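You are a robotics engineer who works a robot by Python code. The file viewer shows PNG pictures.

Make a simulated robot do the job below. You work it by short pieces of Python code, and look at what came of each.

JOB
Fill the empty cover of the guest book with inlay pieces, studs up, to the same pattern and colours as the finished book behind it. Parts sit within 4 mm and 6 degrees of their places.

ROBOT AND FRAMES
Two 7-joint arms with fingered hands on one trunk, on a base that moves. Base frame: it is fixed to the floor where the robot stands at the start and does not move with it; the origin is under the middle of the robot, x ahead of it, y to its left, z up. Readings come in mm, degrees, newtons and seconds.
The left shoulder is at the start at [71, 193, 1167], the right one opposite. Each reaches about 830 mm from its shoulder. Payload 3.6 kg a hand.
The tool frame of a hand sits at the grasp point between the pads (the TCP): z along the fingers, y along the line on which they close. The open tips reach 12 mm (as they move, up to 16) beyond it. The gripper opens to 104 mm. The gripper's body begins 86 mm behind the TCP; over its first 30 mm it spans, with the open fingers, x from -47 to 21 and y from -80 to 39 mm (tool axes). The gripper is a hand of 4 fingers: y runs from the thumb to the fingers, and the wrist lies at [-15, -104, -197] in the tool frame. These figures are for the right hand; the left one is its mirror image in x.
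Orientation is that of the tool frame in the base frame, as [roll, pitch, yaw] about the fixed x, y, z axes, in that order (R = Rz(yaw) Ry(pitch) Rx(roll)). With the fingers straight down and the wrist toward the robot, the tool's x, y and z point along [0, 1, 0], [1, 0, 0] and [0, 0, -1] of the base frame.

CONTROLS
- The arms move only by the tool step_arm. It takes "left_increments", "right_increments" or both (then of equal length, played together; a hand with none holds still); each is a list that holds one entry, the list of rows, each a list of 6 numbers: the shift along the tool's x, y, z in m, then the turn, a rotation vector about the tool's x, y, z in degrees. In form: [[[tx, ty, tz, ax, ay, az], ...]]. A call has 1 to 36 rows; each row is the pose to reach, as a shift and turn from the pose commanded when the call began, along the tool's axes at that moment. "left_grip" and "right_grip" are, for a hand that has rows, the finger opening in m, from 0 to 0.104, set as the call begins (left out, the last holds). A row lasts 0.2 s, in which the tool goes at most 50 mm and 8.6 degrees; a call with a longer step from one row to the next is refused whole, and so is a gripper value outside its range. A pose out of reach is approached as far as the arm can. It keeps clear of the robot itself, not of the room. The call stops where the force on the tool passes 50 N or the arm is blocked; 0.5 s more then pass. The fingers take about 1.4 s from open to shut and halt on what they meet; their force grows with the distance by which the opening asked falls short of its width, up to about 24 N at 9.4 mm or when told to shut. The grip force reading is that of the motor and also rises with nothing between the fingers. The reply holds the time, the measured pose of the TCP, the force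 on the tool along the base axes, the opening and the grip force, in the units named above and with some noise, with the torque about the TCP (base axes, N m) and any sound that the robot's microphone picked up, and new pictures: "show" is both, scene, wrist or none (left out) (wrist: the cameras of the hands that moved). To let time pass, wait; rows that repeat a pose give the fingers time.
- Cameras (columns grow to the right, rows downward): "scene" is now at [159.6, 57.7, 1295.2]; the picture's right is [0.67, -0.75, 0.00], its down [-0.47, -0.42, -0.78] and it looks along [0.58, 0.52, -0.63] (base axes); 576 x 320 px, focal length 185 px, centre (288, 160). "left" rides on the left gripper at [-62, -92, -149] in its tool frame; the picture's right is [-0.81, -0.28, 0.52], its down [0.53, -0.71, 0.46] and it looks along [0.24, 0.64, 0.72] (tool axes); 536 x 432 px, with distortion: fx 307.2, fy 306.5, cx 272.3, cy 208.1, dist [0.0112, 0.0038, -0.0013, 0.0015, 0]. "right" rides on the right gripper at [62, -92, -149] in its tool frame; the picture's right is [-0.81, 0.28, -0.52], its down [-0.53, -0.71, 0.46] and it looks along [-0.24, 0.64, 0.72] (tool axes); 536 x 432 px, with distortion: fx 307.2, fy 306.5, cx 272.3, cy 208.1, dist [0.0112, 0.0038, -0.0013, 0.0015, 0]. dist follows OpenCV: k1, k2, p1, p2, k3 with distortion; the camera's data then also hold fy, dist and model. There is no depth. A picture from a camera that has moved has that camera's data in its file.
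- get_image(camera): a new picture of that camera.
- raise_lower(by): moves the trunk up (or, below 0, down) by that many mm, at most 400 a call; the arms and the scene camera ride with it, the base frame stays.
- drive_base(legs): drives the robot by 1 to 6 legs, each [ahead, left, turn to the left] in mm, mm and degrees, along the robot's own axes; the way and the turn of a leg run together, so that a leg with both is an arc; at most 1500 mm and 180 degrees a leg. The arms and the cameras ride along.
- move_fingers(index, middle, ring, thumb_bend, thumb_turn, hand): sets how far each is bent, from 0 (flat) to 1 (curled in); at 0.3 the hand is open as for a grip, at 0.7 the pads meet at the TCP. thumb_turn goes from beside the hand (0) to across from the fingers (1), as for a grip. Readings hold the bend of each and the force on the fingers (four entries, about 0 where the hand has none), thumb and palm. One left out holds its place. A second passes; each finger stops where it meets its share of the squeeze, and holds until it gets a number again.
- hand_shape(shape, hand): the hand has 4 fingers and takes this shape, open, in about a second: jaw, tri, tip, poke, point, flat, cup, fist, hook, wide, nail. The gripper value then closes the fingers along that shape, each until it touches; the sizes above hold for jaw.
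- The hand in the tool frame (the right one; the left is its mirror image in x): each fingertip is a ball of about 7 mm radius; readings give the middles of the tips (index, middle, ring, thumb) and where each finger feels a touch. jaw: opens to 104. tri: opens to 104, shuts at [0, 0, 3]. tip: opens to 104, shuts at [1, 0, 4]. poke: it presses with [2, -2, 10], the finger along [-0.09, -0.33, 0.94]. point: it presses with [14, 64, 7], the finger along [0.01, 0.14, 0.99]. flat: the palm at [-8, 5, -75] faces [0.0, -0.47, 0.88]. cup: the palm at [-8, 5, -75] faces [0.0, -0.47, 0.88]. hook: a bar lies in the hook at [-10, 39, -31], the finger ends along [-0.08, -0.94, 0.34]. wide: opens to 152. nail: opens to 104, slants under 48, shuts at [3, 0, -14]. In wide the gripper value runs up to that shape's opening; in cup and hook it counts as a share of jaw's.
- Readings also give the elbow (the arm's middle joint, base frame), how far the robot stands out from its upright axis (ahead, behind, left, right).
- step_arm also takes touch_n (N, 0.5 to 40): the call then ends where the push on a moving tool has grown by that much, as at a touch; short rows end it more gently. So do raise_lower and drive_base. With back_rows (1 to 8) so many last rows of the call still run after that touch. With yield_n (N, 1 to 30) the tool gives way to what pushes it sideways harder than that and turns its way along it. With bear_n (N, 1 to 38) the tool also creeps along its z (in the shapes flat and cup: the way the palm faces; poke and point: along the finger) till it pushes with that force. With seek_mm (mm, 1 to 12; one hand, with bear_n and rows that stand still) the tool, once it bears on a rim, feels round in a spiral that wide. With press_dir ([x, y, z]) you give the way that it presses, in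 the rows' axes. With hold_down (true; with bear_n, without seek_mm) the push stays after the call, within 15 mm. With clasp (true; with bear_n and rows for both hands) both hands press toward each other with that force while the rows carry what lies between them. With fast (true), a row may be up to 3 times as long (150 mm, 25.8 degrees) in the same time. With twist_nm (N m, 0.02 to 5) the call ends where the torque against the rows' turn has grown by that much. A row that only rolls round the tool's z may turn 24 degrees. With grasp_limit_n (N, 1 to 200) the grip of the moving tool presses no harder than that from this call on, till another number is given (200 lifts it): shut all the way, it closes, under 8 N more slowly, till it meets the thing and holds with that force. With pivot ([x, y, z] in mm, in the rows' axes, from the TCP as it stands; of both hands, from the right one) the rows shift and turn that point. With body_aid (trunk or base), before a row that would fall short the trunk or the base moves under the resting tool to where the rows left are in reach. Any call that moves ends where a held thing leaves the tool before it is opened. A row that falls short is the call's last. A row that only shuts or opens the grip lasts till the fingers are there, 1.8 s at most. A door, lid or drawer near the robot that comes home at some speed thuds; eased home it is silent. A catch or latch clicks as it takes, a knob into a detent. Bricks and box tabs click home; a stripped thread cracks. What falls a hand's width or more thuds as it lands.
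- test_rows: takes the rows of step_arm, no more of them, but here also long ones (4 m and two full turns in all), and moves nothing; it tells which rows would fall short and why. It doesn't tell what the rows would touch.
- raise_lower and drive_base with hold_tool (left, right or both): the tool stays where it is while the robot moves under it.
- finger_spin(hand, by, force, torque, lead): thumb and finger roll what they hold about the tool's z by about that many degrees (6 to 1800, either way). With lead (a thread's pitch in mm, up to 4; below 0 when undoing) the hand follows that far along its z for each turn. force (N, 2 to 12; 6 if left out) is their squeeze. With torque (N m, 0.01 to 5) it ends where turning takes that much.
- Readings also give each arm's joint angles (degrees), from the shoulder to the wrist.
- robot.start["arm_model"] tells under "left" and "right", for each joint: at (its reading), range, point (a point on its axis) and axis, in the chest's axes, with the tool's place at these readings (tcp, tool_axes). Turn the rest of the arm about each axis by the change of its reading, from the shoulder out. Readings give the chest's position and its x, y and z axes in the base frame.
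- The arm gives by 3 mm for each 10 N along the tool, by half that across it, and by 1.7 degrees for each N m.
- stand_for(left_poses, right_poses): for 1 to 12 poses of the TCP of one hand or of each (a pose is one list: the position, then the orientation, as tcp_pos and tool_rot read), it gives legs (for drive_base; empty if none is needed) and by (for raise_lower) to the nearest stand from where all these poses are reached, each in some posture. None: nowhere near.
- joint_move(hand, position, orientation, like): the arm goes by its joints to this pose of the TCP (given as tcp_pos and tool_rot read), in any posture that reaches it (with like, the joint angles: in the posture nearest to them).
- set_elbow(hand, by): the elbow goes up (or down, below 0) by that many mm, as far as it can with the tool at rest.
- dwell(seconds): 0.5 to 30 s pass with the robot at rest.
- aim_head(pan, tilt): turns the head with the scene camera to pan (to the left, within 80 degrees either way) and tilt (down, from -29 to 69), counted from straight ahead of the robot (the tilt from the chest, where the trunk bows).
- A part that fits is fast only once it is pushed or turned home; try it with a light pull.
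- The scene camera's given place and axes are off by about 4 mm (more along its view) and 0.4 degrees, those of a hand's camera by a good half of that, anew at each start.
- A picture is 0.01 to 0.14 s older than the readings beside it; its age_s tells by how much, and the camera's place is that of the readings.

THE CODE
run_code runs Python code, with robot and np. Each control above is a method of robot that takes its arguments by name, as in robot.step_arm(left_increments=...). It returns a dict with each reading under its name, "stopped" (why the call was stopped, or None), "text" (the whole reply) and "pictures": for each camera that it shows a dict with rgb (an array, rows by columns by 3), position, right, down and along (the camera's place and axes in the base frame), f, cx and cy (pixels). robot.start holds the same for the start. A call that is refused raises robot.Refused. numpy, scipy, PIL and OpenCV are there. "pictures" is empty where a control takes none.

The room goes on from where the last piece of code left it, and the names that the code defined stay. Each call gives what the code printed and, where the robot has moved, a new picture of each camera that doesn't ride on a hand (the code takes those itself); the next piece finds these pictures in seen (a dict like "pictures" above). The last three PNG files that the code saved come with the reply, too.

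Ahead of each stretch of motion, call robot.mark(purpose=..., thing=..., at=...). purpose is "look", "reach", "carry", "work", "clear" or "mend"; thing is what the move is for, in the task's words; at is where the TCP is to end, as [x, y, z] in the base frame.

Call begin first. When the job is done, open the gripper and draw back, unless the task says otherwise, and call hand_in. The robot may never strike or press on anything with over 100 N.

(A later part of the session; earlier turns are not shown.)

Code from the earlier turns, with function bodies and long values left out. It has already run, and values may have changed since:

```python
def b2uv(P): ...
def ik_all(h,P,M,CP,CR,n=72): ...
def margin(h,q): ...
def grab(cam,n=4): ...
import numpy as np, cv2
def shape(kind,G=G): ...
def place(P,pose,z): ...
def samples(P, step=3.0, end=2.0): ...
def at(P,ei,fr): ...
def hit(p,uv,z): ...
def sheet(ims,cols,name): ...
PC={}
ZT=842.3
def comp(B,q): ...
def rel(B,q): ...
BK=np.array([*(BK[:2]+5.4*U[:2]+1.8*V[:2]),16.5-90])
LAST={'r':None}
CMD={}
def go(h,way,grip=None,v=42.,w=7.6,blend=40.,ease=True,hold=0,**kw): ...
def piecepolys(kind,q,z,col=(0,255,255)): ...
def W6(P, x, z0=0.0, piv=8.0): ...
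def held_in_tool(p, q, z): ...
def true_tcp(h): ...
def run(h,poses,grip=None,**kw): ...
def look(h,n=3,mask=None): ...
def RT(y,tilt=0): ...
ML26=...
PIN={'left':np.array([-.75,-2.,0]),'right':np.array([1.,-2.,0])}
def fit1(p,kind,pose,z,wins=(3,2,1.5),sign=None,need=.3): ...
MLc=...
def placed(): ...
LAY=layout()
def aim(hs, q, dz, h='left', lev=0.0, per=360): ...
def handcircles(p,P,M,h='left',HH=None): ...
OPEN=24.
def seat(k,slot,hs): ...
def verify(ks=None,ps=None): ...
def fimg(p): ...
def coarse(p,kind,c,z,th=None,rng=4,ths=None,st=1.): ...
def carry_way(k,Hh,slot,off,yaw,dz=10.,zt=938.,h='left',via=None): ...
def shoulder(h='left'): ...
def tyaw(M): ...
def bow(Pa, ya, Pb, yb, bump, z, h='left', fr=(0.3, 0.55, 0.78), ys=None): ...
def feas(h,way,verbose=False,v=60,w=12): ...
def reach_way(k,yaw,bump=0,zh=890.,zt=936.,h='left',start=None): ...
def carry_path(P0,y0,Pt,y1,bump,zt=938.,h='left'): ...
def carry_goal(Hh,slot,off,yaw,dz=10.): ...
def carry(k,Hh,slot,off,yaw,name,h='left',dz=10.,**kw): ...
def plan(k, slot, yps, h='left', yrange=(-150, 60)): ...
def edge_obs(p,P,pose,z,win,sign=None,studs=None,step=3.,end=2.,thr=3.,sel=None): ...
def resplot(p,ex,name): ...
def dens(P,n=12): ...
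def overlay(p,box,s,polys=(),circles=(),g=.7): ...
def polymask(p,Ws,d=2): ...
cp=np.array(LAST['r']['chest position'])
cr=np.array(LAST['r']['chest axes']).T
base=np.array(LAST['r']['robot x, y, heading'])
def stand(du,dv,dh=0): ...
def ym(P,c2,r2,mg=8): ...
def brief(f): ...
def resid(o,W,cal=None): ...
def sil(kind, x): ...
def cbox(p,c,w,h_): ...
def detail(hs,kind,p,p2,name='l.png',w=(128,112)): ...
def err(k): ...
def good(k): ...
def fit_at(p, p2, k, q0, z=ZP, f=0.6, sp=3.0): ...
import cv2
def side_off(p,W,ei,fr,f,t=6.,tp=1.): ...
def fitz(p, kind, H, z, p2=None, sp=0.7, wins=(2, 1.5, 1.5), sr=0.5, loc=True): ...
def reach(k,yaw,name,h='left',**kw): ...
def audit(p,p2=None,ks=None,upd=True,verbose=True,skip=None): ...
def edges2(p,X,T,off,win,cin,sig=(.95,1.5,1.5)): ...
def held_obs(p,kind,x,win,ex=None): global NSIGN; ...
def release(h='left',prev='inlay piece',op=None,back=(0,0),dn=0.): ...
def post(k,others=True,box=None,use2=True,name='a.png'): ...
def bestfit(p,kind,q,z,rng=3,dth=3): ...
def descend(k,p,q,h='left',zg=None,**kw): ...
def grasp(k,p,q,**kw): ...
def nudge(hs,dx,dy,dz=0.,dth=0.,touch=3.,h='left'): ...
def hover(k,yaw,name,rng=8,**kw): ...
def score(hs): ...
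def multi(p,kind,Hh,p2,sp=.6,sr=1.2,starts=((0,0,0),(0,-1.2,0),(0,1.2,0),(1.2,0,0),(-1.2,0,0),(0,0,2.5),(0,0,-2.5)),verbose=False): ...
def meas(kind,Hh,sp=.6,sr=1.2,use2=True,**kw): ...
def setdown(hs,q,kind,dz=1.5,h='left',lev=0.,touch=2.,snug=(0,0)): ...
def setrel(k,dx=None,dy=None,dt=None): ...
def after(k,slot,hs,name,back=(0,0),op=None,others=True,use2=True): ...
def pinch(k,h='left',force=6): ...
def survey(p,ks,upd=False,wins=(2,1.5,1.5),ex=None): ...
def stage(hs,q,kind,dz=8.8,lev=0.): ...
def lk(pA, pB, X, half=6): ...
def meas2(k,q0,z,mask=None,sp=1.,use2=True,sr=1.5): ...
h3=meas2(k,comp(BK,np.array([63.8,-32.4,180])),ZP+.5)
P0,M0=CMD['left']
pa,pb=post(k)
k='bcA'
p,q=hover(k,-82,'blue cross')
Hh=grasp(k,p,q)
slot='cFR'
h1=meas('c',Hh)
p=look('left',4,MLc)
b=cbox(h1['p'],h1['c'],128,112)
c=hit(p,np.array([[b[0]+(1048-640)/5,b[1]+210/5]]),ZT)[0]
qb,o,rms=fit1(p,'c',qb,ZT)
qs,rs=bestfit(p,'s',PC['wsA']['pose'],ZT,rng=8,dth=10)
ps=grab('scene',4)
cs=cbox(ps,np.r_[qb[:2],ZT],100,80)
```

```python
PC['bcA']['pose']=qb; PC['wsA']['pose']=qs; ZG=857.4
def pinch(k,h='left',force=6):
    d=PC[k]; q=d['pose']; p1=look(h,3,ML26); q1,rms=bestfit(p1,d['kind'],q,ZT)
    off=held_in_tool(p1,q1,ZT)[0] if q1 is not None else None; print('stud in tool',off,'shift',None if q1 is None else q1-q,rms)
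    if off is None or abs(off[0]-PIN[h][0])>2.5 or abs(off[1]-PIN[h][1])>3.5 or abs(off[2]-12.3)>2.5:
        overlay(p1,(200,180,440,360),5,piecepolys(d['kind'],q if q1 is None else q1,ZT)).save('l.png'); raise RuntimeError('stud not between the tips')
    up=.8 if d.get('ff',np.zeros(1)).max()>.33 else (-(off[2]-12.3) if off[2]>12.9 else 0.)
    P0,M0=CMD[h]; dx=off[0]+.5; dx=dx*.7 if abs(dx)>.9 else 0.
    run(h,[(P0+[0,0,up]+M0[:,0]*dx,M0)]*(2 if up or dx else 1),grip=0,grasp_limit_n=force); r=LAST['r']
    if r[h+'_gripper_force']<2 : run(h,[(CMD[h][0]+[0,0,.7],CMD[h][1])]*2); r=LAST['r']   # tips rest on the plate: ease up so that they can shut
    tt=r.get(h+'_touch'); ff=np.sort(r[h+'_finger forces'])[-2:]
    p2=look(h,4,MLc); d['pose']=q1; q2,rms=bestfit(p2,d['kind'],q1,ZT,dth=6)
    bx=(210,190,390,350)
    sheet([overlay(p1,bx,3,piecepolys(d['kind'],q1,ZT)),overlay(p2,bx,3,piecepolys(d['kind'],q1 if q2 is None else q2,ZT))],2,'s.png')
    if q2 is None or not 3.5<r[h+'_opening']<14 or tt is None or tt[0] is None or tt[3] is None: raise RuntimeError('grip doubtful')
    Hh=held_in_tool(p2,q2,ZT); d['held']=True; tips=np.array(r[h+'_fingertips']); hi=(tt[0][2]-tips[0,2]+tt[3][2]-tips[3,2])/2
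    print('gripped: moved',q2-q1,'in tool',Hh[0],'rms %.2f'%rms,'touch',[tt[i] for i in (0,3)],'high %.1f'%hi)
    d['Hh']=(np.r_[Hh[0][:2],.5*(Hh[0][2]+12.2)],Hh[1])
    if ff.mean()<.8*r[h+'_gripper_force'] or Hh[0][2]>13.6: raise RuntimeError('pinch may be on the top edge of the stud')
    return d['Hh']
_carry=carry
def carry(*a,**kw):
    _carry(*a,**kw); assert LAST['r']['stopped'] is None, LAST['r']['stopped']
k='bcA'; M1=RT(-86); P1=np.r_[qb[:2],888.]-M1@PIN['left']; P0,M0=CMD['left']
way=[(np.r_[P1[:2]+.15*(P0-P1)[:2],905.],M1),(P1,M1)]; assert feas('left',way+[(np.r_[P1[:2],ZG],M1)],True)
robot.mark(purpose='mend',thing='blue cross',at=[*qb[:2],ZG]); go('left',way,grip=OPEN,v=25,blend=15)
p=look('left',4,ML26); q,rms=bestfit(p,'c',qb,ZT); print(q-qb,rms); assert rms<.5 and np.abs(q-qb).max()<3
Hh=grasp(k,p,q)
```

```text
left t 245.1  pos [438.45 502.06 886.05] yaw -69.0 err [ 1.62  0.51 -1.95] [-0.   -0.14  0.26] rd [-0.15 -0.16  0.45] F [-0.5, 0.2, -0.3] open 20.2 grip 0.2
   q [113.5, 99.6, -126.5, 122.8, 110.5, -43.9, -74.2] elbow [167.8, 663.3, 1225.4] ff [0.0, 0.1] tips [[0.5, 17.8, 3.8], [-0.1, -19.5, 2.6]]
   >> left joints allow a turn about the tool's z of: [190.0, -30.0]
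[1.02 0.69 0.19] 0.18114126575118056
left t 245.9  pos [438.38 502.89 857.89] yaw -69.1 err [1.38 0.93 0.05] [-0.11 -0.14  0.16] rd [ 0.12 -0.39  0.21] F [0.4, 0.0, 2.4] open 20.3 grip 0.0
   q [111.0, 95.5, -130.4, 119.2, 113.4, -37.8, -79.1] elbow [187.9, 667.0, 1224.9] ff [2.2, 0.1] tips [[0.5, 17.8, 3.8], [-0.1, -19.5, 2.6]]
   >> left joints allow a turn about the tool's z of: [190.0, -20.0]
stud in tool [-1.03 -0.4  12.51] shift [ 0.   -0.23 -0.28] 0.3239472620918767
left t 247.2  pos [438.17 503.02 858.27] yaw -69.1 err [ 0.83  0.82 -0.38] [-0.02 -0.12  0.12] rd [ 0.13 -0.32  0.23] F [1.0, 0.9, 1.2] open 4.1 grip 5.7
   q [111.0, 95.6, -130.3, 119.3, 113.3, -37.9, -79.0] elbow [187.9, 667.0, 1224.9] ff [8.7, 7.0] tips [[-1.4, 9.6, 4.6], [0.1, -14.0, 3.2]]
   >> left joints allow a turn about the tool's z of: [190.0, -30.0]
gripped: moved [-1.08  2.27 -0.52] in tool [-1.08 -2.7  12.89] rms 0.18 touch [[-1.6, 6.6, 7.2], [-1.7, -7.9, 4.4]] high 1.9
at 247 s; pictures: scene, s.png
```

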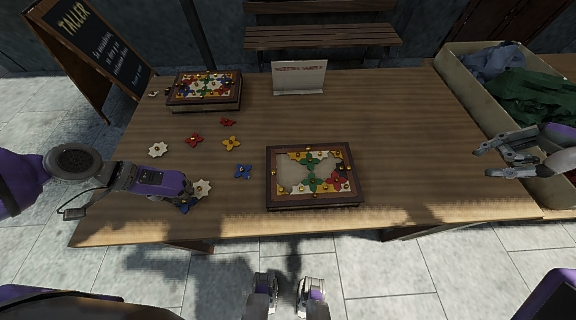

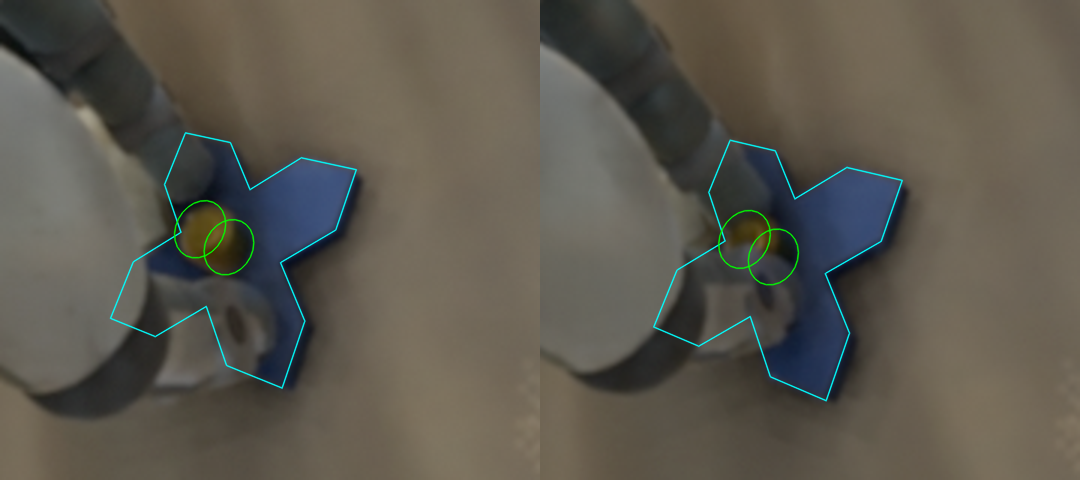

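```python
Hh=(np.array([-1.,-1.8,11.8]),Hh[1])
slot='cFR'; carry(k,Hh,slot,(.1,-.6,0),-92,'blue cross',dz=11.)
h1=meas('c',Hh); o=survey(h1['p'],['dhA','yqA','whA'],ex=polymask(h1['p'],[h1['W'],W6(shape('c'),h1['x'],-6.)],2))
```

```text
turn -86 -> -90 bump 0
left t 250.4  pos [638.64 126.56 912.25] yaw -73.6 err [-0.04 -0.79  0.44] [0.22 0.1  0.11] rd [-0.04 -0.66  0.45] F [0.0, -0.5, -0.4] open 4.2 grip 5.6
   q [103.1, 20.7, -106.2, 100.7, 78.6, -36.2, 1.4] elbow [521.6, 486.4, 1197.5] ff [6.4, 6.2] tips [[-1.6, 8.2, 4.8], [0.1, -14.0, 3.2]]
   >> left joints allow a turn about the tool's z of: [160.0, -170.0]
51.5 held rel [65.13 30.3  89.97] dz 10.83 tilt(book xy) [-0.2   1.12] sd [0.17 0.15 0.3  0.41 0.74 0.79] n 32 32 rms 0.45 | slip [-1.07 -0.84  1.1   0.65 -0.    0.07] dcal [-0.36 -1.92  0.44] | in tool [-0.87 -2.73 12.9 ] | spread [0.05 0.03]
   hR err [ 1.26 -2.5  -0.24] was [ 0.6 -0.7  0.3] sd [0.17 0.12 0.27] n 32 rms 0.74
   hFR err [ 0.24  0.91 -0.2 ] was [ 0.09  1.07 -0.03] sd [0.07 0.1  0.22] n 36 rms 0.20
at 250 s; pictures: scene, l.png
```

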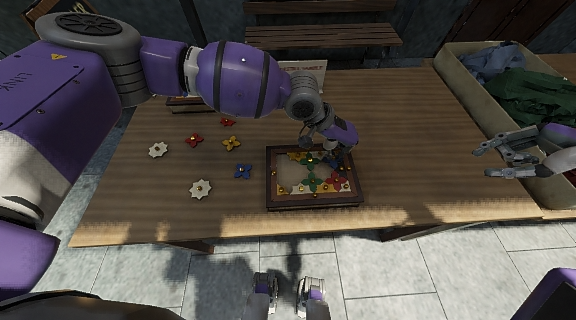

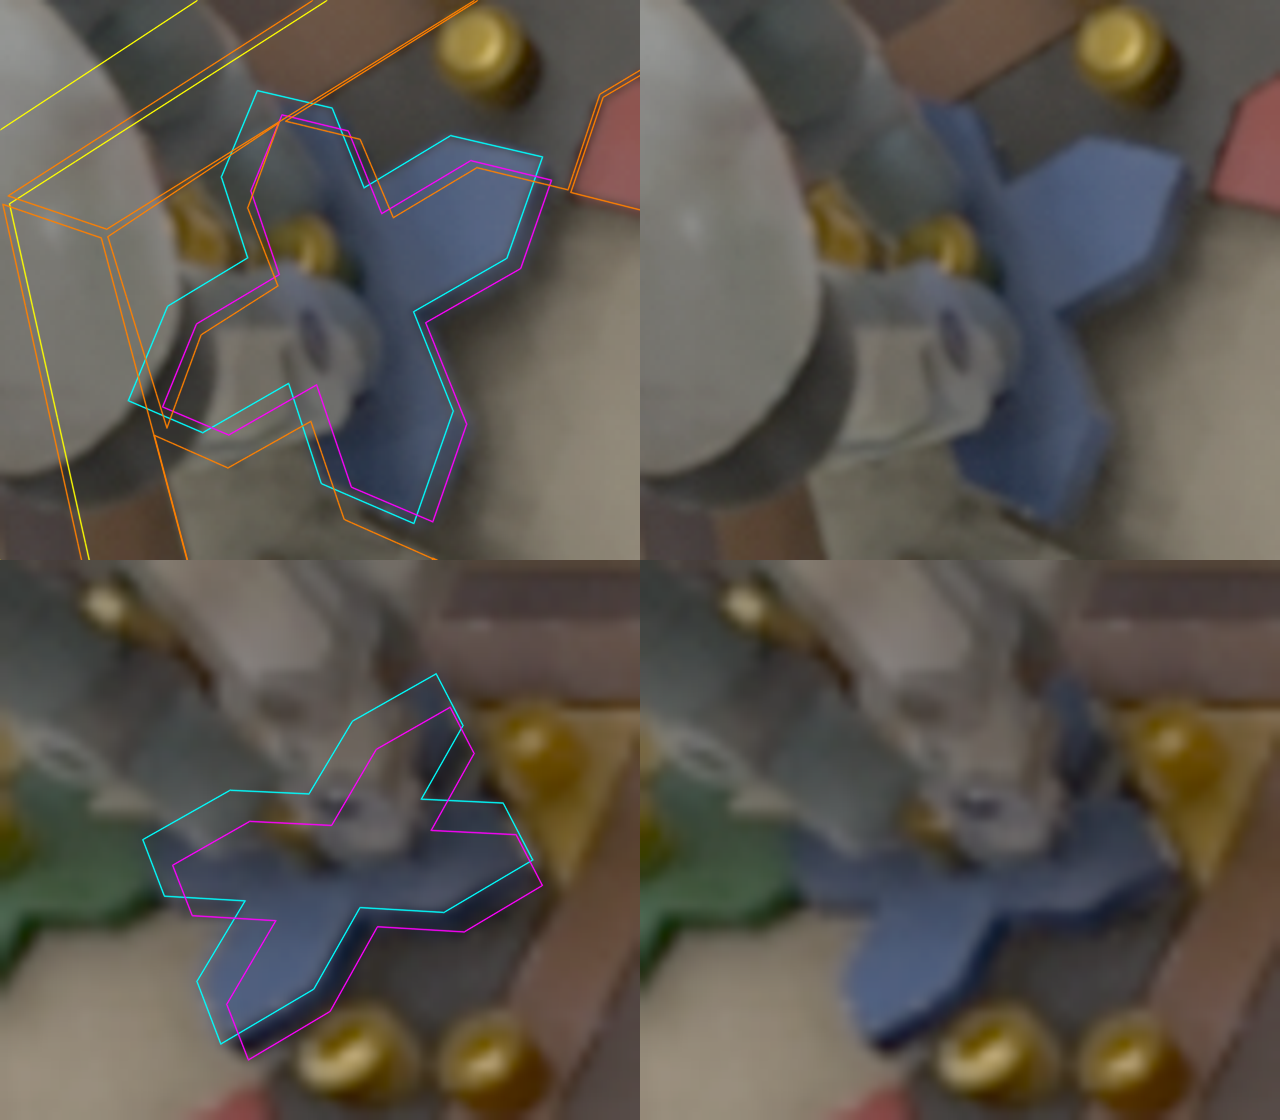

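```python
r=stage(h1,(63.95,31.25,0),'c',dz=8.6); h1b=meas('c',h1['H'],sp=.5)
```

```text
left t 251.2  pos [638.92 128.49 911.21] yaw -73.5 err [-0.31  0.21  1.37] [-0.04 -0.03  0.11] rd [ 0.08 -0.59 -0.01] F [0.1, -0.2, 0.3] open 4.2 grip 6.4
   q [102.9, 21.1, -106.3, 100.8, 78.5, -35.9, 1.1] elbow [520.4, 487.5, 1197.1] ff [6.2, 6.2] tips [[-1.6, 8.2, 4.8], [0.1, -14.0, 3.2]]
   >> left joints allow a turn about the tool's z of: [160.0, -170.0]
53.4 held rel [62.73 31.47 90.6 ] dz 8.78 tilt(book xy) [0.18 1.43] sd [0.17 0.14 0.29 0.39 0.71 0.77] n 32 32 rms 0.41 | slip [-0.01  1.02 -0.05  0.39  0.32 -0.58] dcal [ 0.03 -1.1   1.04] | in tool [-0.84 -2.97 12.85] | spread [0.06 0.03]
at 251 s; pictures: scene, l.png
```

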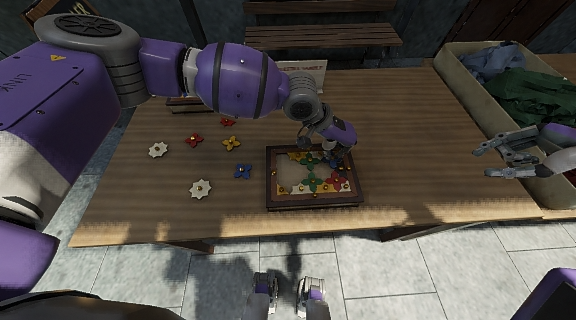

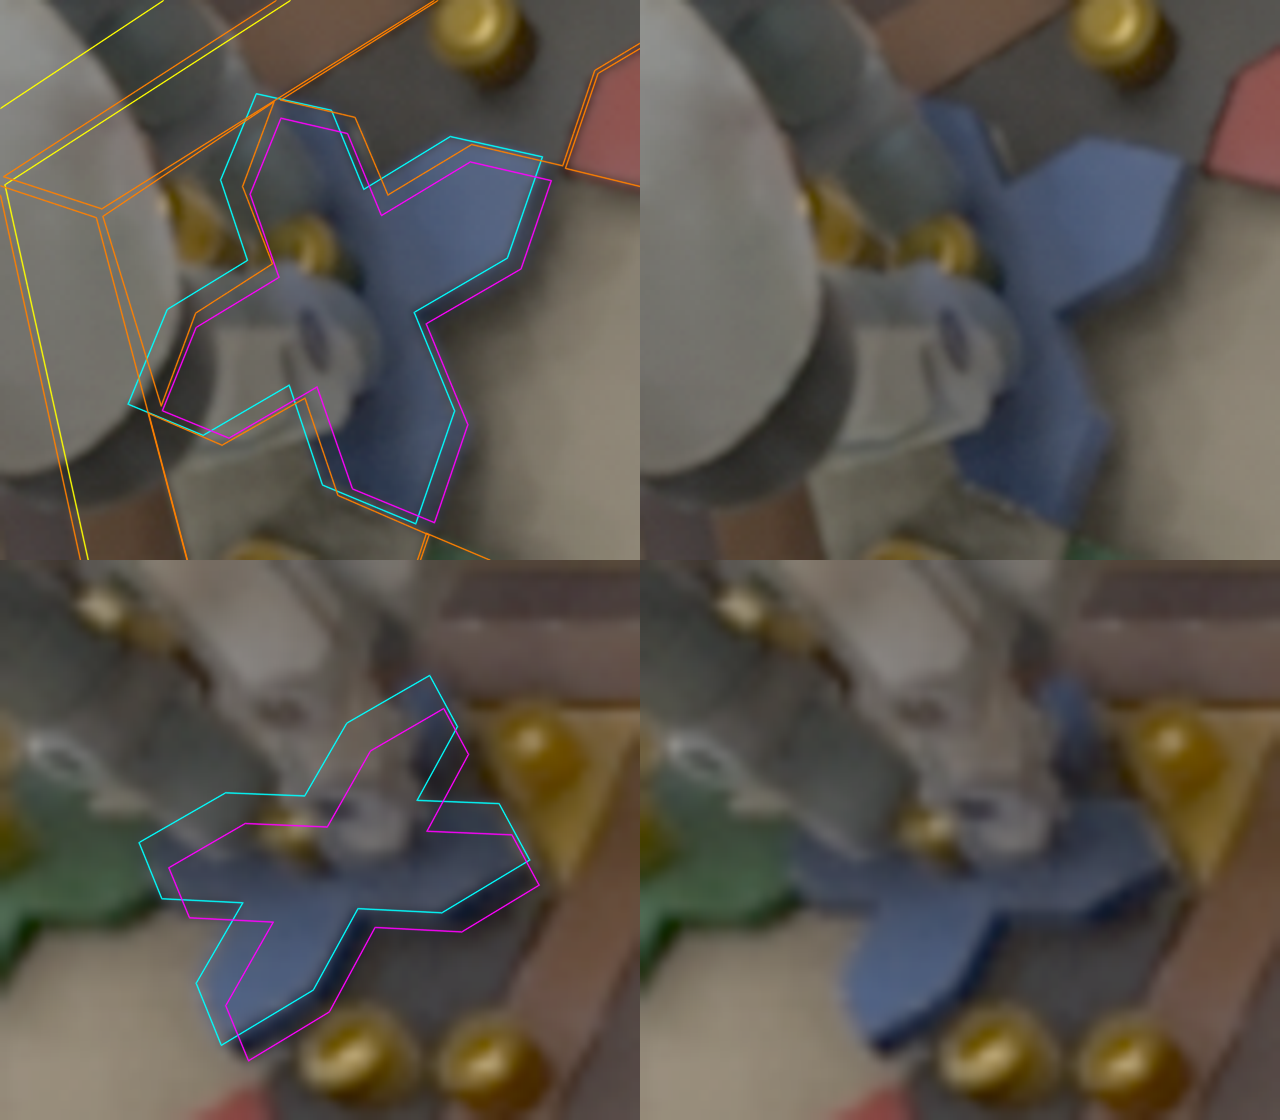

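```python
r=setdown(h1b,(63.85,31.3,0),'c',dz=2.0,snug=(.1,.7)); print(r['stopped'],r.get('left_touch'))
h2=meas('c',h1b['H'],sp=.4)
```

```text
left t 253.0  pos [639.59 127.29 903.97] yaw -74.2 err [-0.39 -0.02  0.56] [-0.02 -0.1  -0.07] rd [ 0.11 -0.39 -0.17] F [0.4, 0.3, -0.2] open 3.9 grip 5.8
   q [101.9, 20.6, -106.5, 99.5, 79.1, -35.5, -0.8] elbow [523.5, 486.7, 1191.8] ff [7.4, 6.7] tips [[-0.9, 9.0, 5.5], [0.0, -12.8, 3.5]]
   >> left joints allow a turn about the tool's z of: [160.0, -170.0]
None [[-1.6, 4.6, 5.8], None, None, [-1.1, -7.8, 3.9]]
50.3 held rel [64.18 31.16 91.47] dz 1.31 tilt(book xy) [0.67 1.48] sd [0.16 0.15 0.29 0.39 0.72 0.8 ] n 32 27 rms 0.19 | slip [ 0.81 -0.07  0.03  0.04  0.51 -1.64] dcal [ 0.07 -1.24  1.23] | in tool [-1.16 -3.05 12.88] | spread [0.06 0.03]
at 253 s; pictures: scene, l.png
```

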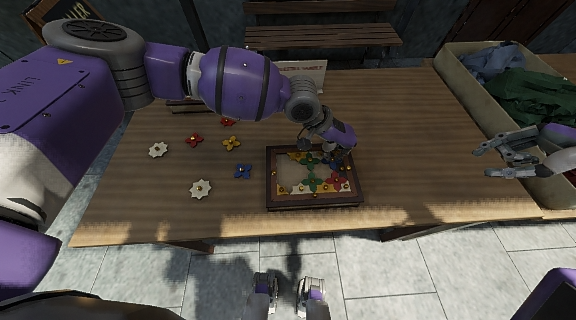

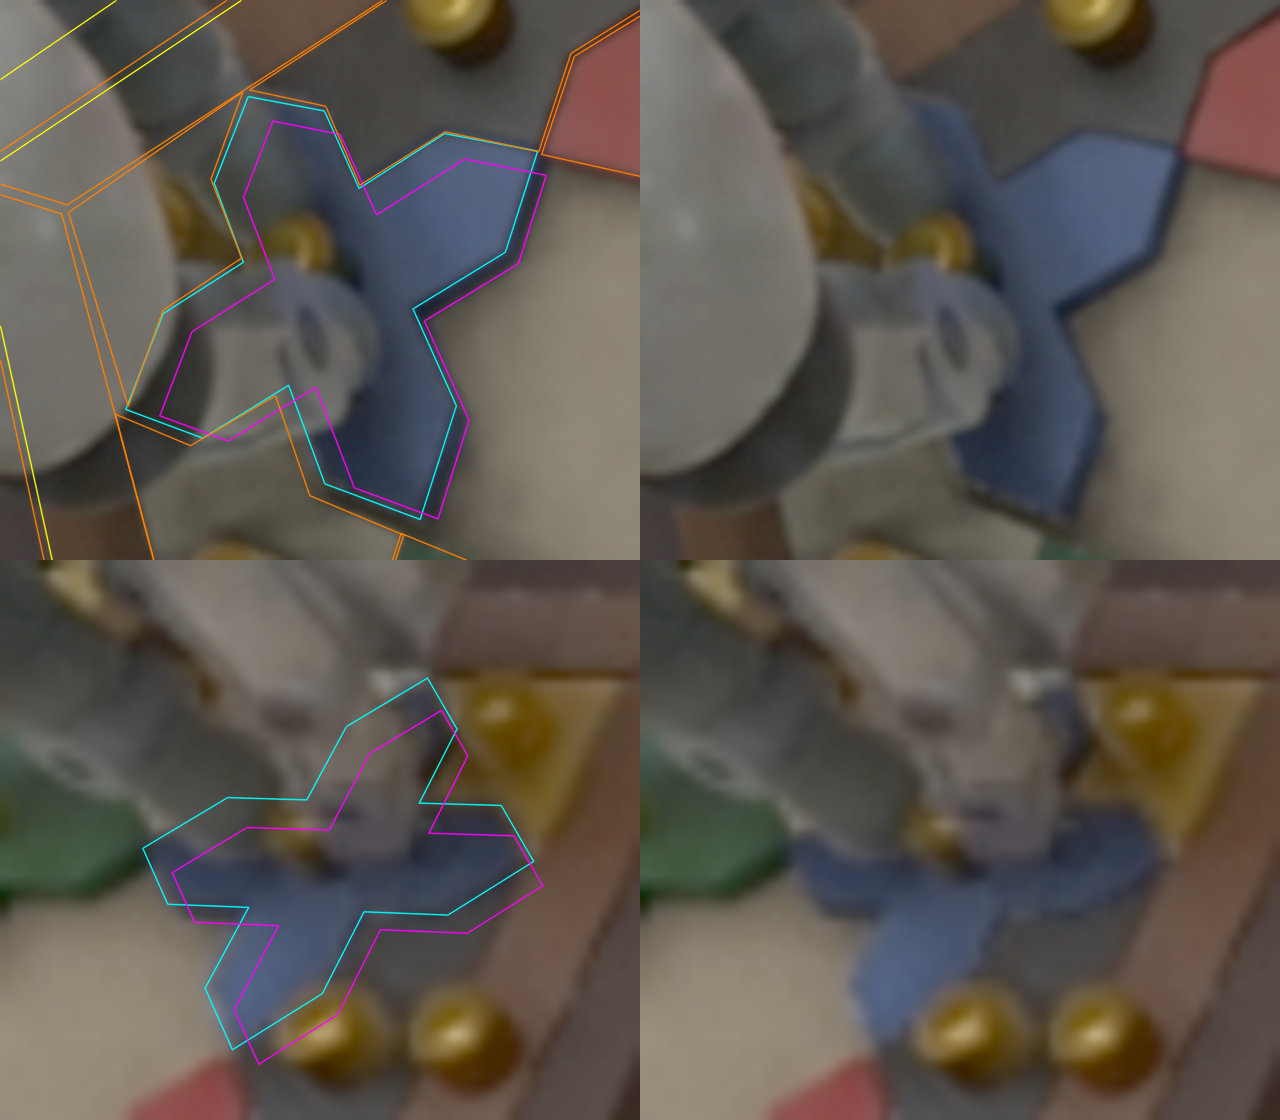

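```python
r=nudge(h2,0,1.4,.2,-1.0); print(r['stopped'])
setrel('yqA',dy=.6,dt=.5)
pa,pb=after(k,slot,h2,'blue cross')
```

```text
left t 253.6  pos [640.99 127.27 902.96] yaw -75.1 err [-0.19 -0.41 -0.79] [-0.18 -0.04  0.07] rd [ 0.31  0.23 -0.06] F [-0.8, 0.1, -0.4] open 3.9 grip 5.8
   q [101.9, 20.5, -106.3, 98.9, 80.7, -35.5, -3.1] elbow [522.3, 486.8, 1191.6] ff [6.8, 6.6] tips [[-0.9, 9.0, 5.5], [0.0, -12.8, 3.5]]
   >> left joints allow a turn about the tool's z of: [150.0, -170.0]
None
left t 255.8  pos [641.5  127.35 923.84] yaw -75.1 err [ 0.37 -0.23 -0.7 ] [-0.13 -0.06  0.11] rd [ 0.2  -0.25  0.16] F [-0.3, 0.3, 0.2] open 15.7 grip 0.0
   q [103.8, 21.2, -104.9, 100.7, 82.1, -37.4, -2.5] elbow [523.9, 488.6, 1203.8] ff [0.1, 0.1] tips [[-0.4, 15.3, 3.7], [0.7, -15.6, 2.9]]
   >> left joints allow a turn about the tool's z of: [160.0, -170.0]
coarse shift [0. 0. 0.]
   cFR err [0.45 0.56 1.33] sd [0.08 0.09 0.23] dz -0.2 [36, 42] moved [ 0.12 -0.08  0.86]
   hR err [ 0.86 -1.48  0.57] sd [0.12 0.09 0.23] dz 0.5 [42, 44] moved [ 0.26 -0.78  0.27]
   hFR err [ 0.11  0.87 -0.24] sd [0.09 0.09 0.27] dz -0.2 [34, 16] moved [ 0.03 -0.2  -0.21]
at 256 s; pictures: scene, a.png
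```

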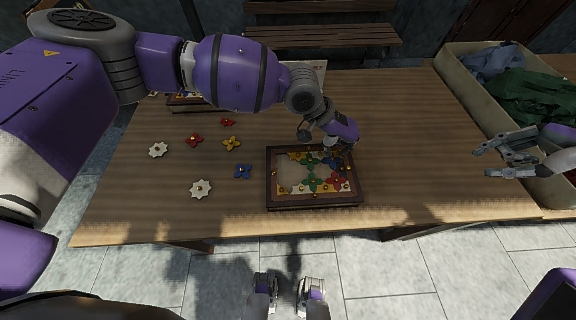

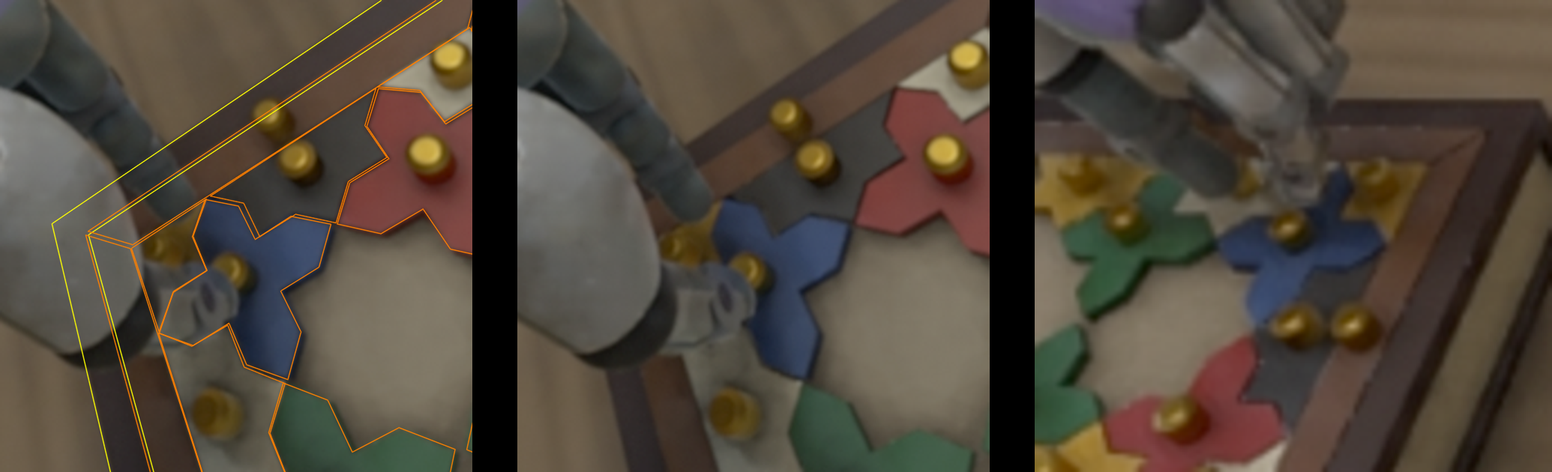

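```python
from scipy.optimize import minimize
def room(slot,verbose=True):
    kind,q0,_=LAY[slot]; P=shape(kind); S=np.r_[P,at(P,*samples(P,3.,.5))]
    ns=[place(shape(PC[j]['kind']),rel(BK,PC[j]['pose']),0)[:,:2].astype('f4') for j in placed() if not PC[j].get('held')]
    def gaps(q):
        X=place(S,q,0)[:,:2]; W=place(P,q,0)[:,:2].astype('f4'); out=[]
        for Q in ns:
            if np.linalg.norm(Q[:,None]-X[None],axis=2).min()>110: continue
            a=min(-cv2.pointPolygonTest(Q,(float(x),float(y)),True) for x,y in X); b=min(-cv2.pointPolygonTest(W,(float(x),float(y)),True) for x,y in Q); out.append(min(a,b))
        return np.array(out)
    f=lambda e:np.log(np.exp(-gaps(np.array(q0)+e)/.15).sum())*.15+.01*(e@e)
    s=minimize(f,np.zeros(3),method='Nelder-Mead',options=dict(initial_simplex=np.r_[np.zeros((1,3)),np.eye(3)*.6],xatol=.03,fatol=.005))
    if verbose: print(slot,'best offset',s.x,'gaps',np.sort(gaps(np.array(q0)+s.x))[:7].round(2))
    return np.array(q0)+s.x
o=survey(pa,['rcA','gcB','gcA','bcA'])
qS=room('sR'); print((rel(BK,PC['wsA']['pose'])[2]+22.5)%45-22.5)
plan('wsA','sR',[-90,-75,-60])
```

```text
cNR err [-0.32 -1.33 -0.46] was [ 0.15 -0.85 -0.11] sd [0.06 0.07 0.17] n 59 rms 0.64
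   cFM err [0.31 1.14 0.43] was [0.5  1.16 0.46] sd [0.06 0.05 0.15] n 54 rms 0.53
   cNM err [-0.41 -0.76 -0.87] was [-0.46 -0.91 -0.22] sd [0.05 0.06 0.13] n 55 rms 0.67
   cFR err [0.23 0.59 1.35] was [0.45 0.56 1.33] sd [0.09 0.1  0.24] n 33 rms 0.30
sR best offset [ 0.41 -0.48 -0.61] gaps [0.01 0.05 0.18 0.42 0.75 0.79 1.74]
4.185690943711563
wsA pick -90 bump 0 -> sR [(-139, 0), (-94, 0), (-49, 0), (-4, 0)]
wsA pick -75 bump 0 -> sR [(-124, 0), (-79, 0), (-34, 0), (11, 45)]
wsA pick -60 bump 0 -> sR [(-109, 0), (-64, 0), (-19, 45), (26, 45)]
at 256 s; pictures: scene
```

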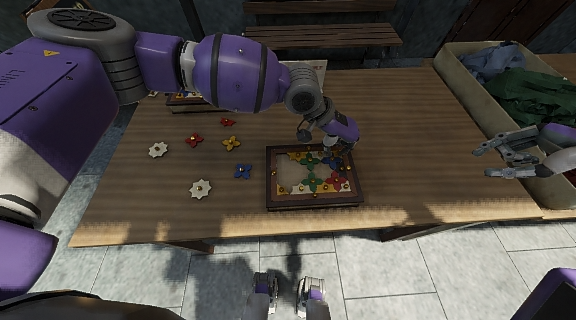

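```python
qS=np.array([31.925+.2,-.3,-.4])
k='wsA'; p,q=hover(k,-75,'white star')
Hh=grasp(k,p,q)
slot='sR'; carry(k,Hh,slot,(.2,-.3,-.4),-34,'white star',dz=11.)
h1=meas('s',Hh)
```

```text
bump 0
left t 258.6  pos [481.22 482.94 888.21] yaw -58.5 err [-0.1   0.16 -1.79] [-0.19  0.07 -0.18] rd [ 0.28 -0.64 -0.41] F [0.1, 0.2, 0.5] open 22.5 grip 0.0
   q [100.2, 92.7, -113.7, 123.5, 104.1, -33.7, -54.7] elbow [207.2, 671.3, 1229.1] ff [0.0, 0.1] tips [[0.2, 19.3, 3.8], [-0.8, -20.1, 2.3]]
   >> left joints allow a turn about the tool's z of: [200.0, -10.0]
wsA at [481.23 482.87  20.86] shift [ 0.61 -0.66 -0.13] 0.1630857519079851
left t 259.9  pos [482.51 482.68 858.53] yaw -58.4 err [0.56 0.6  0.92] [-0.11 -0.06 -0.04] rd [0.29 0.32 0.27] F [0.2, 0.3, -0.1] open 22.5 grip 0.1
   q [96.7, 88.8, -115.8, 119.9, 104.8, -28.3, -57.4] elbow [223.9, 673.6, 1224.5] ff [0.1, 0.0] tips [[0.2, 19.3, 3.8], [-0.8, -20.1, 2.3]]
   >> left joints allow a turn about the tool's z of: [200.0, -10.0]
stud in tool [-0.72 -1.18 13.15] shift [0.06 0.41 0.06] 0.16898813187307393
left t 261.2  pos [482.32 482.61 858.4 ] yaw -58.5 err [0.22 0.38 1.4 ] [-0.11 -0.07 -0.03] rd [0.28 0.29 0.3 ] F [-0.4, 1.7, 2.6] open 5.5 grip 6.2
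   q [96.7, 88.8, -115.8, 119.9, 104.9, -28.2, -57.6] elbow [223.9, 673.6, 1224.5] ff [8.3, 7.4] tips [[-0.9, 9.5, 4.3], [-0.2, -12.9, 2.3]]
   >> left joints allow a turn about the tool's z of: [200.0, -10.0]
gripped: moved [-0.27  0.54 -0.25] in tool [-0.47 -1.75 13.01] rms 0.24 touch [[-1.8, 5.9, 7.7], [0.6, -7.2, 4.6]] high 2.9
turn -75 -> -34 bump 0
left t 264.3  pos [600.27 151.27 912.56] yaw -17.7 err [ 0.72  1.24 -0.06] [0.33 0.23 0.02] rd [0.03 0.33 0.34] F [0.0, 0.2, 0.3] open 5.5 grip 5.4
   q [92.1, 20.4, -100.2, 122.6, 29.9, -80.1, 83.3] elbow [509.1, 482.8, 1142.0] ff [6.1, 6.1] tips [[-0.9, 9.5, 4.3], [-0.2, -12.9, 2.3]]
   >> left joints allow a turn about the tool's z of: [60.0, -100.0]
71.5 held rel [ 32.83  -0.68 135.33] dz 11.12 tilt(book xy) [1.03 0.38] sd [0.15 0.12 0.26 0.26 0.54 0.54] n 40 42 rms 0.26 | slip [ 0.01 -0.09  0.28 -1.07  0.53  1.76] dcal [ 2.11 -1.33 -1.03] | in tool [-0.39 -1.69 12.89] | spread [0.01 0.03]
at 264 s; pictures: scene, s.png, l.png
```

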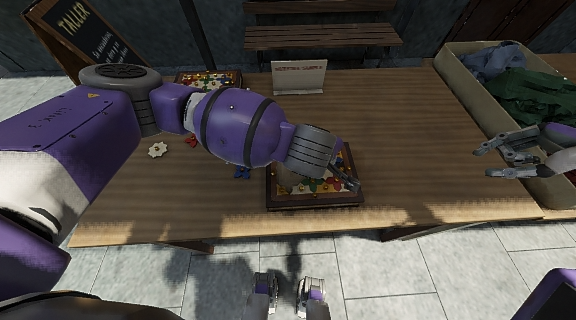

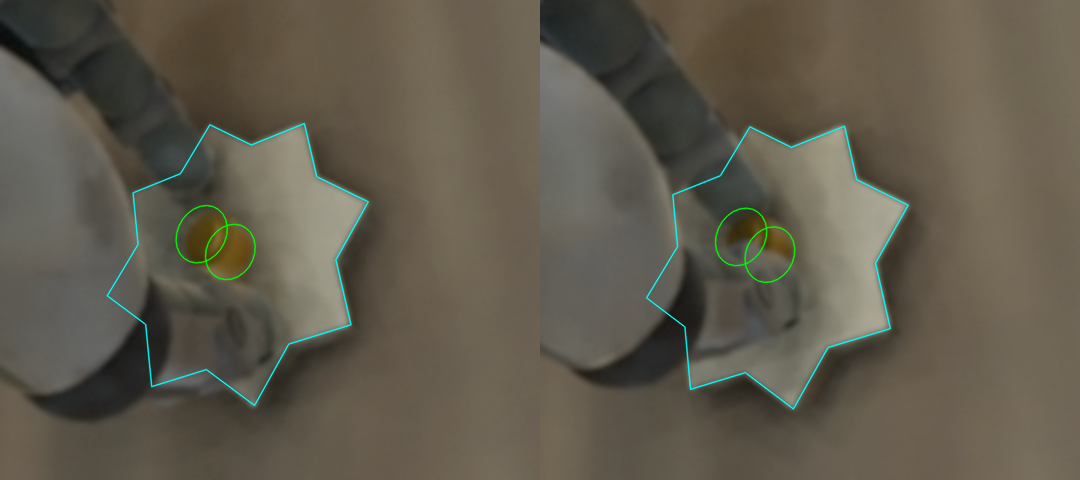

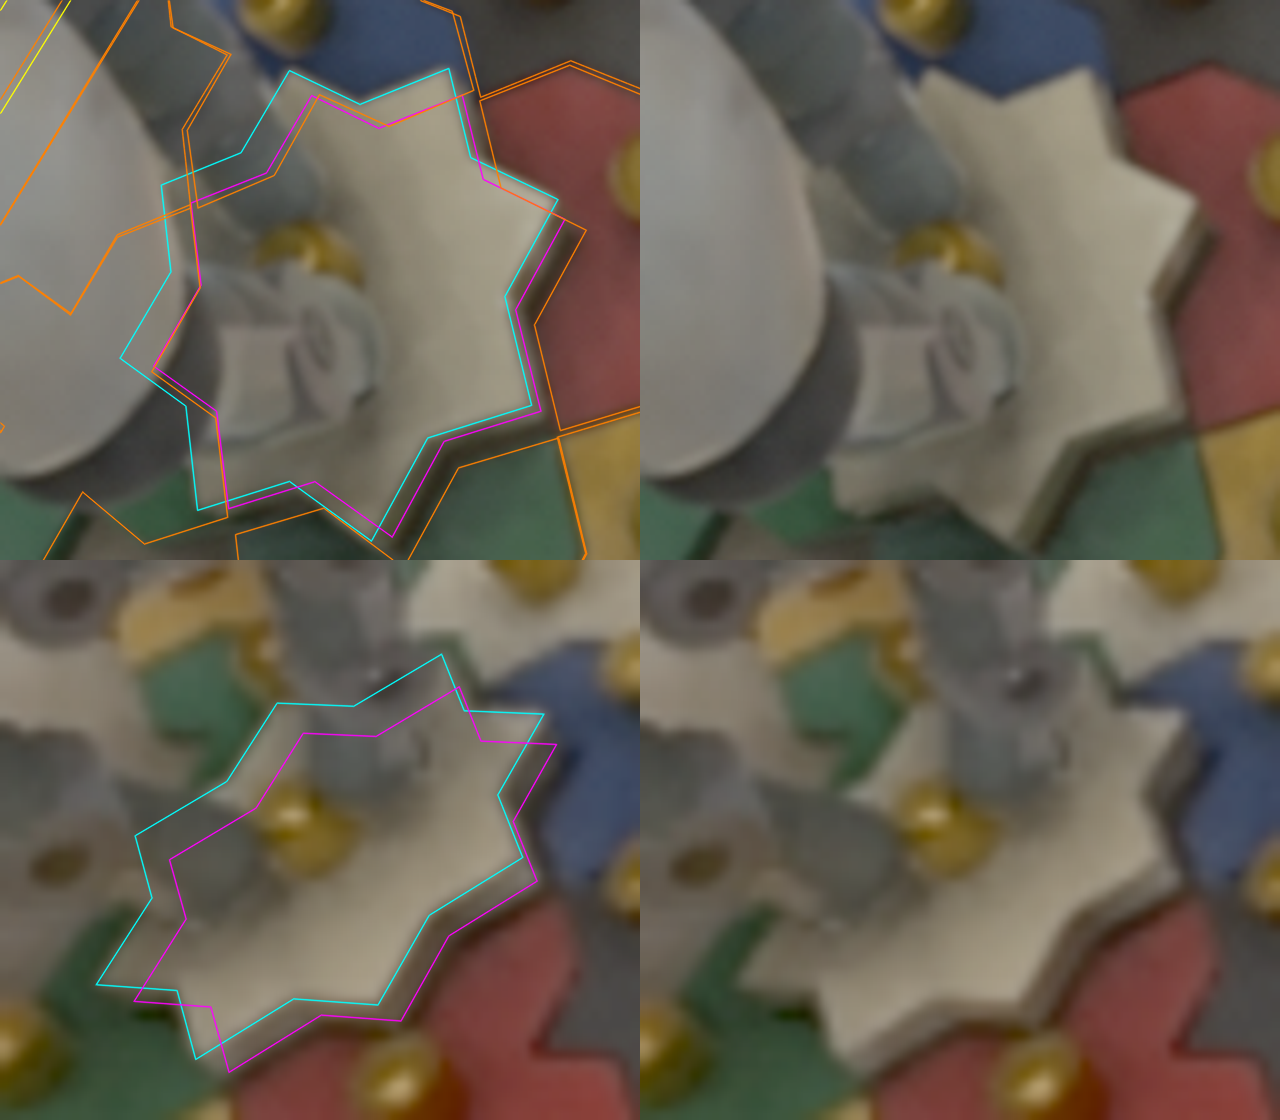

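```python
r=setdown(h1,(32.1,-.25,-.3),'s',dz=2.0); print(r['stopped'],r.get('left_touch'))
h2=meas('s',h1['H'],sp=.4)
```

```text
left t 266.0  pos [600.05 150.88 903.4 ] yaw -18.3 err [-0.13 -0.7  -0.07] [ 0.14 -0.02  0.06] rd [-0.05 -0.48  0.8 ] F [-0.7, 0.3, 0.2] open 5.5 grip 5.9
   q [91.0, 20.8, -100.9, 121.6, 28.6, -78.7, 82.7] elbow [505.5, 485.0, 1139.8] ff [6.1, 6.1] tips [[-0.9, 9.5, 4.3], [-0.2, -12.9, 2.3]]
   >> left joints allow a turn about the tool's z of: [60.0, -100.0]
None [[-0.9, 5.0, 4.4], None, None, [0.9, -7.4, 3.4]]
73.6 held rel [ 32.21   0.43 134.42] dz 1.53 tilt(book xy) [0.84 0.17] sd [0.14 0.12 0.24 0.26 0.52 0.54] n 40 39 rms 0.19 | slip [ 0.04  0.08 -0.06  0.09 -0.25  0.37] dcal [ 0.75 -0.86  0.11] | in tool [-0.39 -1.62 12.83] | spread [0.02 0.05]
at 266 s; pictures: scene, l.png
```

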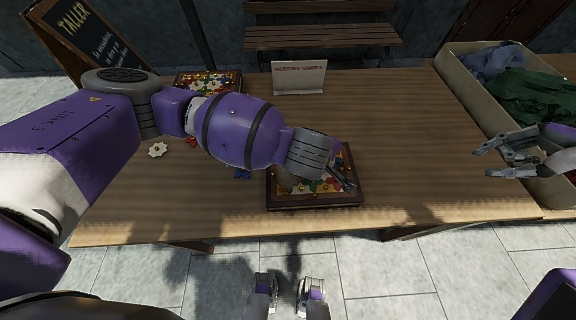

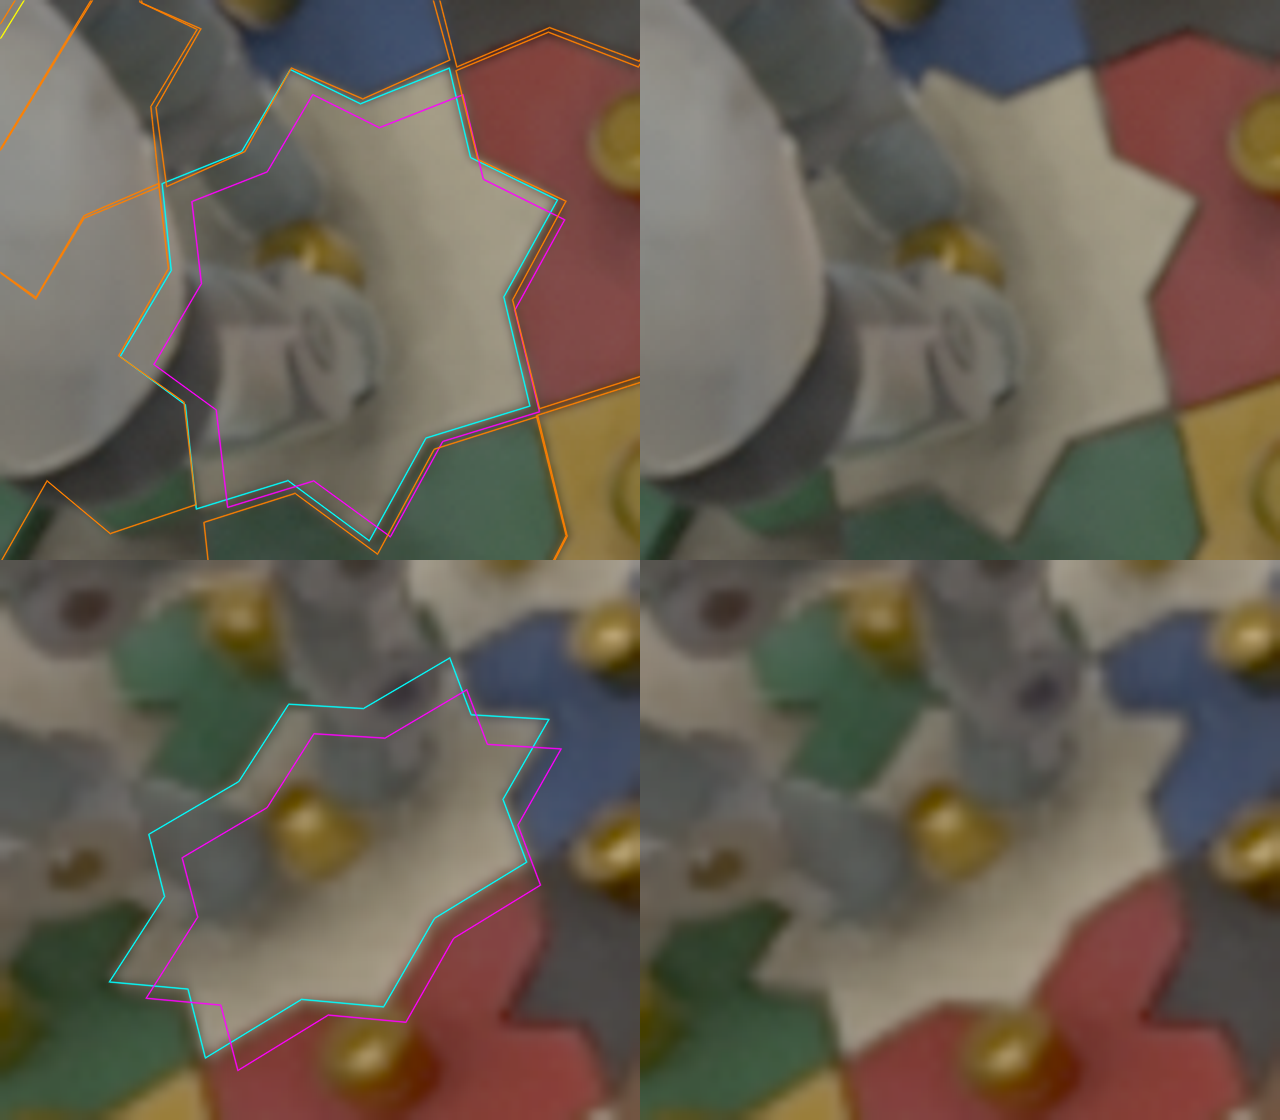

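```python
pa,pb=after(k,slot,h2,'white star')
r=LAST['r']; print({n:r[n] for n in ('robot x, y, heading','stands out','chest position','chest axes','trunk travel left (down, up)','right_tcp_pos','right_elbow')})
print(base,cp,cr)
YS=list(range(-195,136,15))
def ym2(P,c2,r2,mg=8):
    s=''
    for y in YS:
        q,E=ik_all('left',P,RT(y),c2,r2,36)
        ok=(margin('left',q)>mg)&(E[:,2]>950)&(q[:,5]<0) if len(q) else []
        s+=('#' if np.any(ok) else '.') if y%90 else ('0' if np.any(ok) else 'o')
    return s
def targets():
    T={j:np.r_[PC[j]['pose'][:2],ZG] for j in ('wqB','dhB','rcB','bcB','wsB')}
    T.update({s:np.r_[comp(BK,LAY[s][1])[:2],903] for s in ('qFL','hL','cFL','cNL','sL')}); return T
for st in ((90,190,-15),(110,150,-10),(110,200,0),(120,130,0),(100,250,-15)):
    print(st); c2,r2=stand(*st)
    for n,P in targets().items(): print('  %4s'%n,ym2(P,c2,r2))
print('       ',YS)
```

```text
left t 268.5  pos [601.03 151.58 924.44] yaw -18.2 err [ 0.88  0.18 -0.02] [0.14 0.13 0.1 ] rd [ 0.17 -0.08  0.26] F [-0.1, -0.7, 0.0] open 16.7 grip 0.1
   q [92.7, 21.0, -98.7, 123.6, 31.5, -80.7, 82.1] elbow [512.7, 486.4, 1145.9] ff [0.1, 0.0] tips [[-0.1, 16.2, 4.1], [0.2, -16.3, 3.1]]
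   >> left joints allow a turn about the tool's z of: [60.0, -100.0]
coarse shift [-0.29 -0.96  0.  ]
   sR err [-0.02  0.08 -0.14] sd [0.08 0.08 0.21] dz -0.2 [38, 49] moved [-0.31 -0.35  0.44]
   cNM err [-0.57 -0.78 -0.71] sd [0.07 0.07 0.17] dz 0.6 [51, 55] moved [-0.11  0.13 -0.48]
   cNR err [-0.37 -0.56 -1.17] sd [0.07 0.06 0.16] dz 0.2 [64, 54] moved [-0.52  0.29 -1.06]
   cFR err [0.05 0.35 1.  ] sd [0.12 0.11 0.3 ] dz 0.3 [39, 51] moved [-0.4  -0.21 -0.33]
{'robot x, y, heading': [220.6, 162.7, 8.4], 'stands out': [427.0, 260.0, 339.0, 582.0], 'chest position': [249.9, 168.0, 1251.5], 'chest axes': [[0.928, 0.1317, -0.3486], [-0.1405, 0.9901, 0.0], [0.3451, 0.049, 0.9373]], 'trunk travel left (down, up)': [-471.0, 66.0], 'right_tcp_pos': [599.5, -130.6, 1050.0], 'right_elbow': [245.5, -296.2, 1109.3]}
[220.6 162.7   8.4] [ 247.4  168.2 1250.5] [[ 0.93 -0.14  0.35]
 [ 0.13  0.99  0.05]
 [-0.35  0.    0.94]]
(90, 190, -15)
   wqB .o.....o.####0#####0#..
   dhB .o.....o.####0#####0...
   rcB #0#####0#####0###..o.##
   bcB #0#####0#...#0...##0###
   wsB #0#####0####.o...#.o.##
   qFL #0#####0#####0##...0###
    hL #0#####0#####0#....0###
   cFL #0#####0#####0#....0###
   cNL #0#####0#####0.....o.##
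    sL #0#####0#####0.....o..#
(110, 150, -10)
   wqB .o.....o..###0#####0#..
   dhB .o.....o.####0#####0...
   rcB #0#####0#####o.##..o.##
   bcB #0#####0.....o#####0###
   wsB #0#####0#####o....#o.##
   qFL #0#####0#####0#....0###
    hL #0#####0#####0.....0###
   cFL #0#####0#####0#....0###
   cNL #0#####0#####o.....o.##
    sL #0#####0#####0.....o..#
(110, 200, 0)
   wqB .o.....o..###0#####0...
   dhB .o.....o..###0#####o...
   rcB #0#####0#####0####.o.##
   bcB #0#####0#####0#....0###
   wsB #0#####0#####o..##.o.##
   qFL .0#####0#####0.....o...
    hL #0#####0#####o.....o...
   cFL .0#####0#####o.....o...
   cNL .0#####0####.o.....o...
    sL .o#####0####.o.....o...
(120, 130, 0)
   wqB .o.....o..###0#####0...
   dhB .o.....o..###0#####0...
   rcB #0#####0#####0####.o.##
   bcB #0#####0#....0##.##0###
   wsB #0#####0#####0..###o..#
   qFL #0#####0#####0#....o###
    hL #0#####0#####0.....o.##
   cFL #0#####0#####0.....o..#
   cNL #0#####0#####o.....o..#
    sL #0#####0#####o.....o...
(100, 250, -15)
   wqB .o.....o#####0#####0#..
   dhB .o.....o#####0#####0...
   rcB #0#####0#####0###..o###
   bcB #0#####0#####0#...#0###
   wsB #0#####0###..o.....o###
   qFL #0#####0#####0#....o...
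    hL #0#####0#####0.....o...
   cFL #0#####0#####0.....o...
   cNL #0#####0#####o.....o...
    sL .0#####0#####o.....o...
        [-195, -180, -165, -150, -135, -120, -105, -90, -75, -60, -45, -30, -15, 0, 15, 30, 45, 60, 75, 90, 105, 120, 135]
at 268 s; pictures: scene, a.png
```

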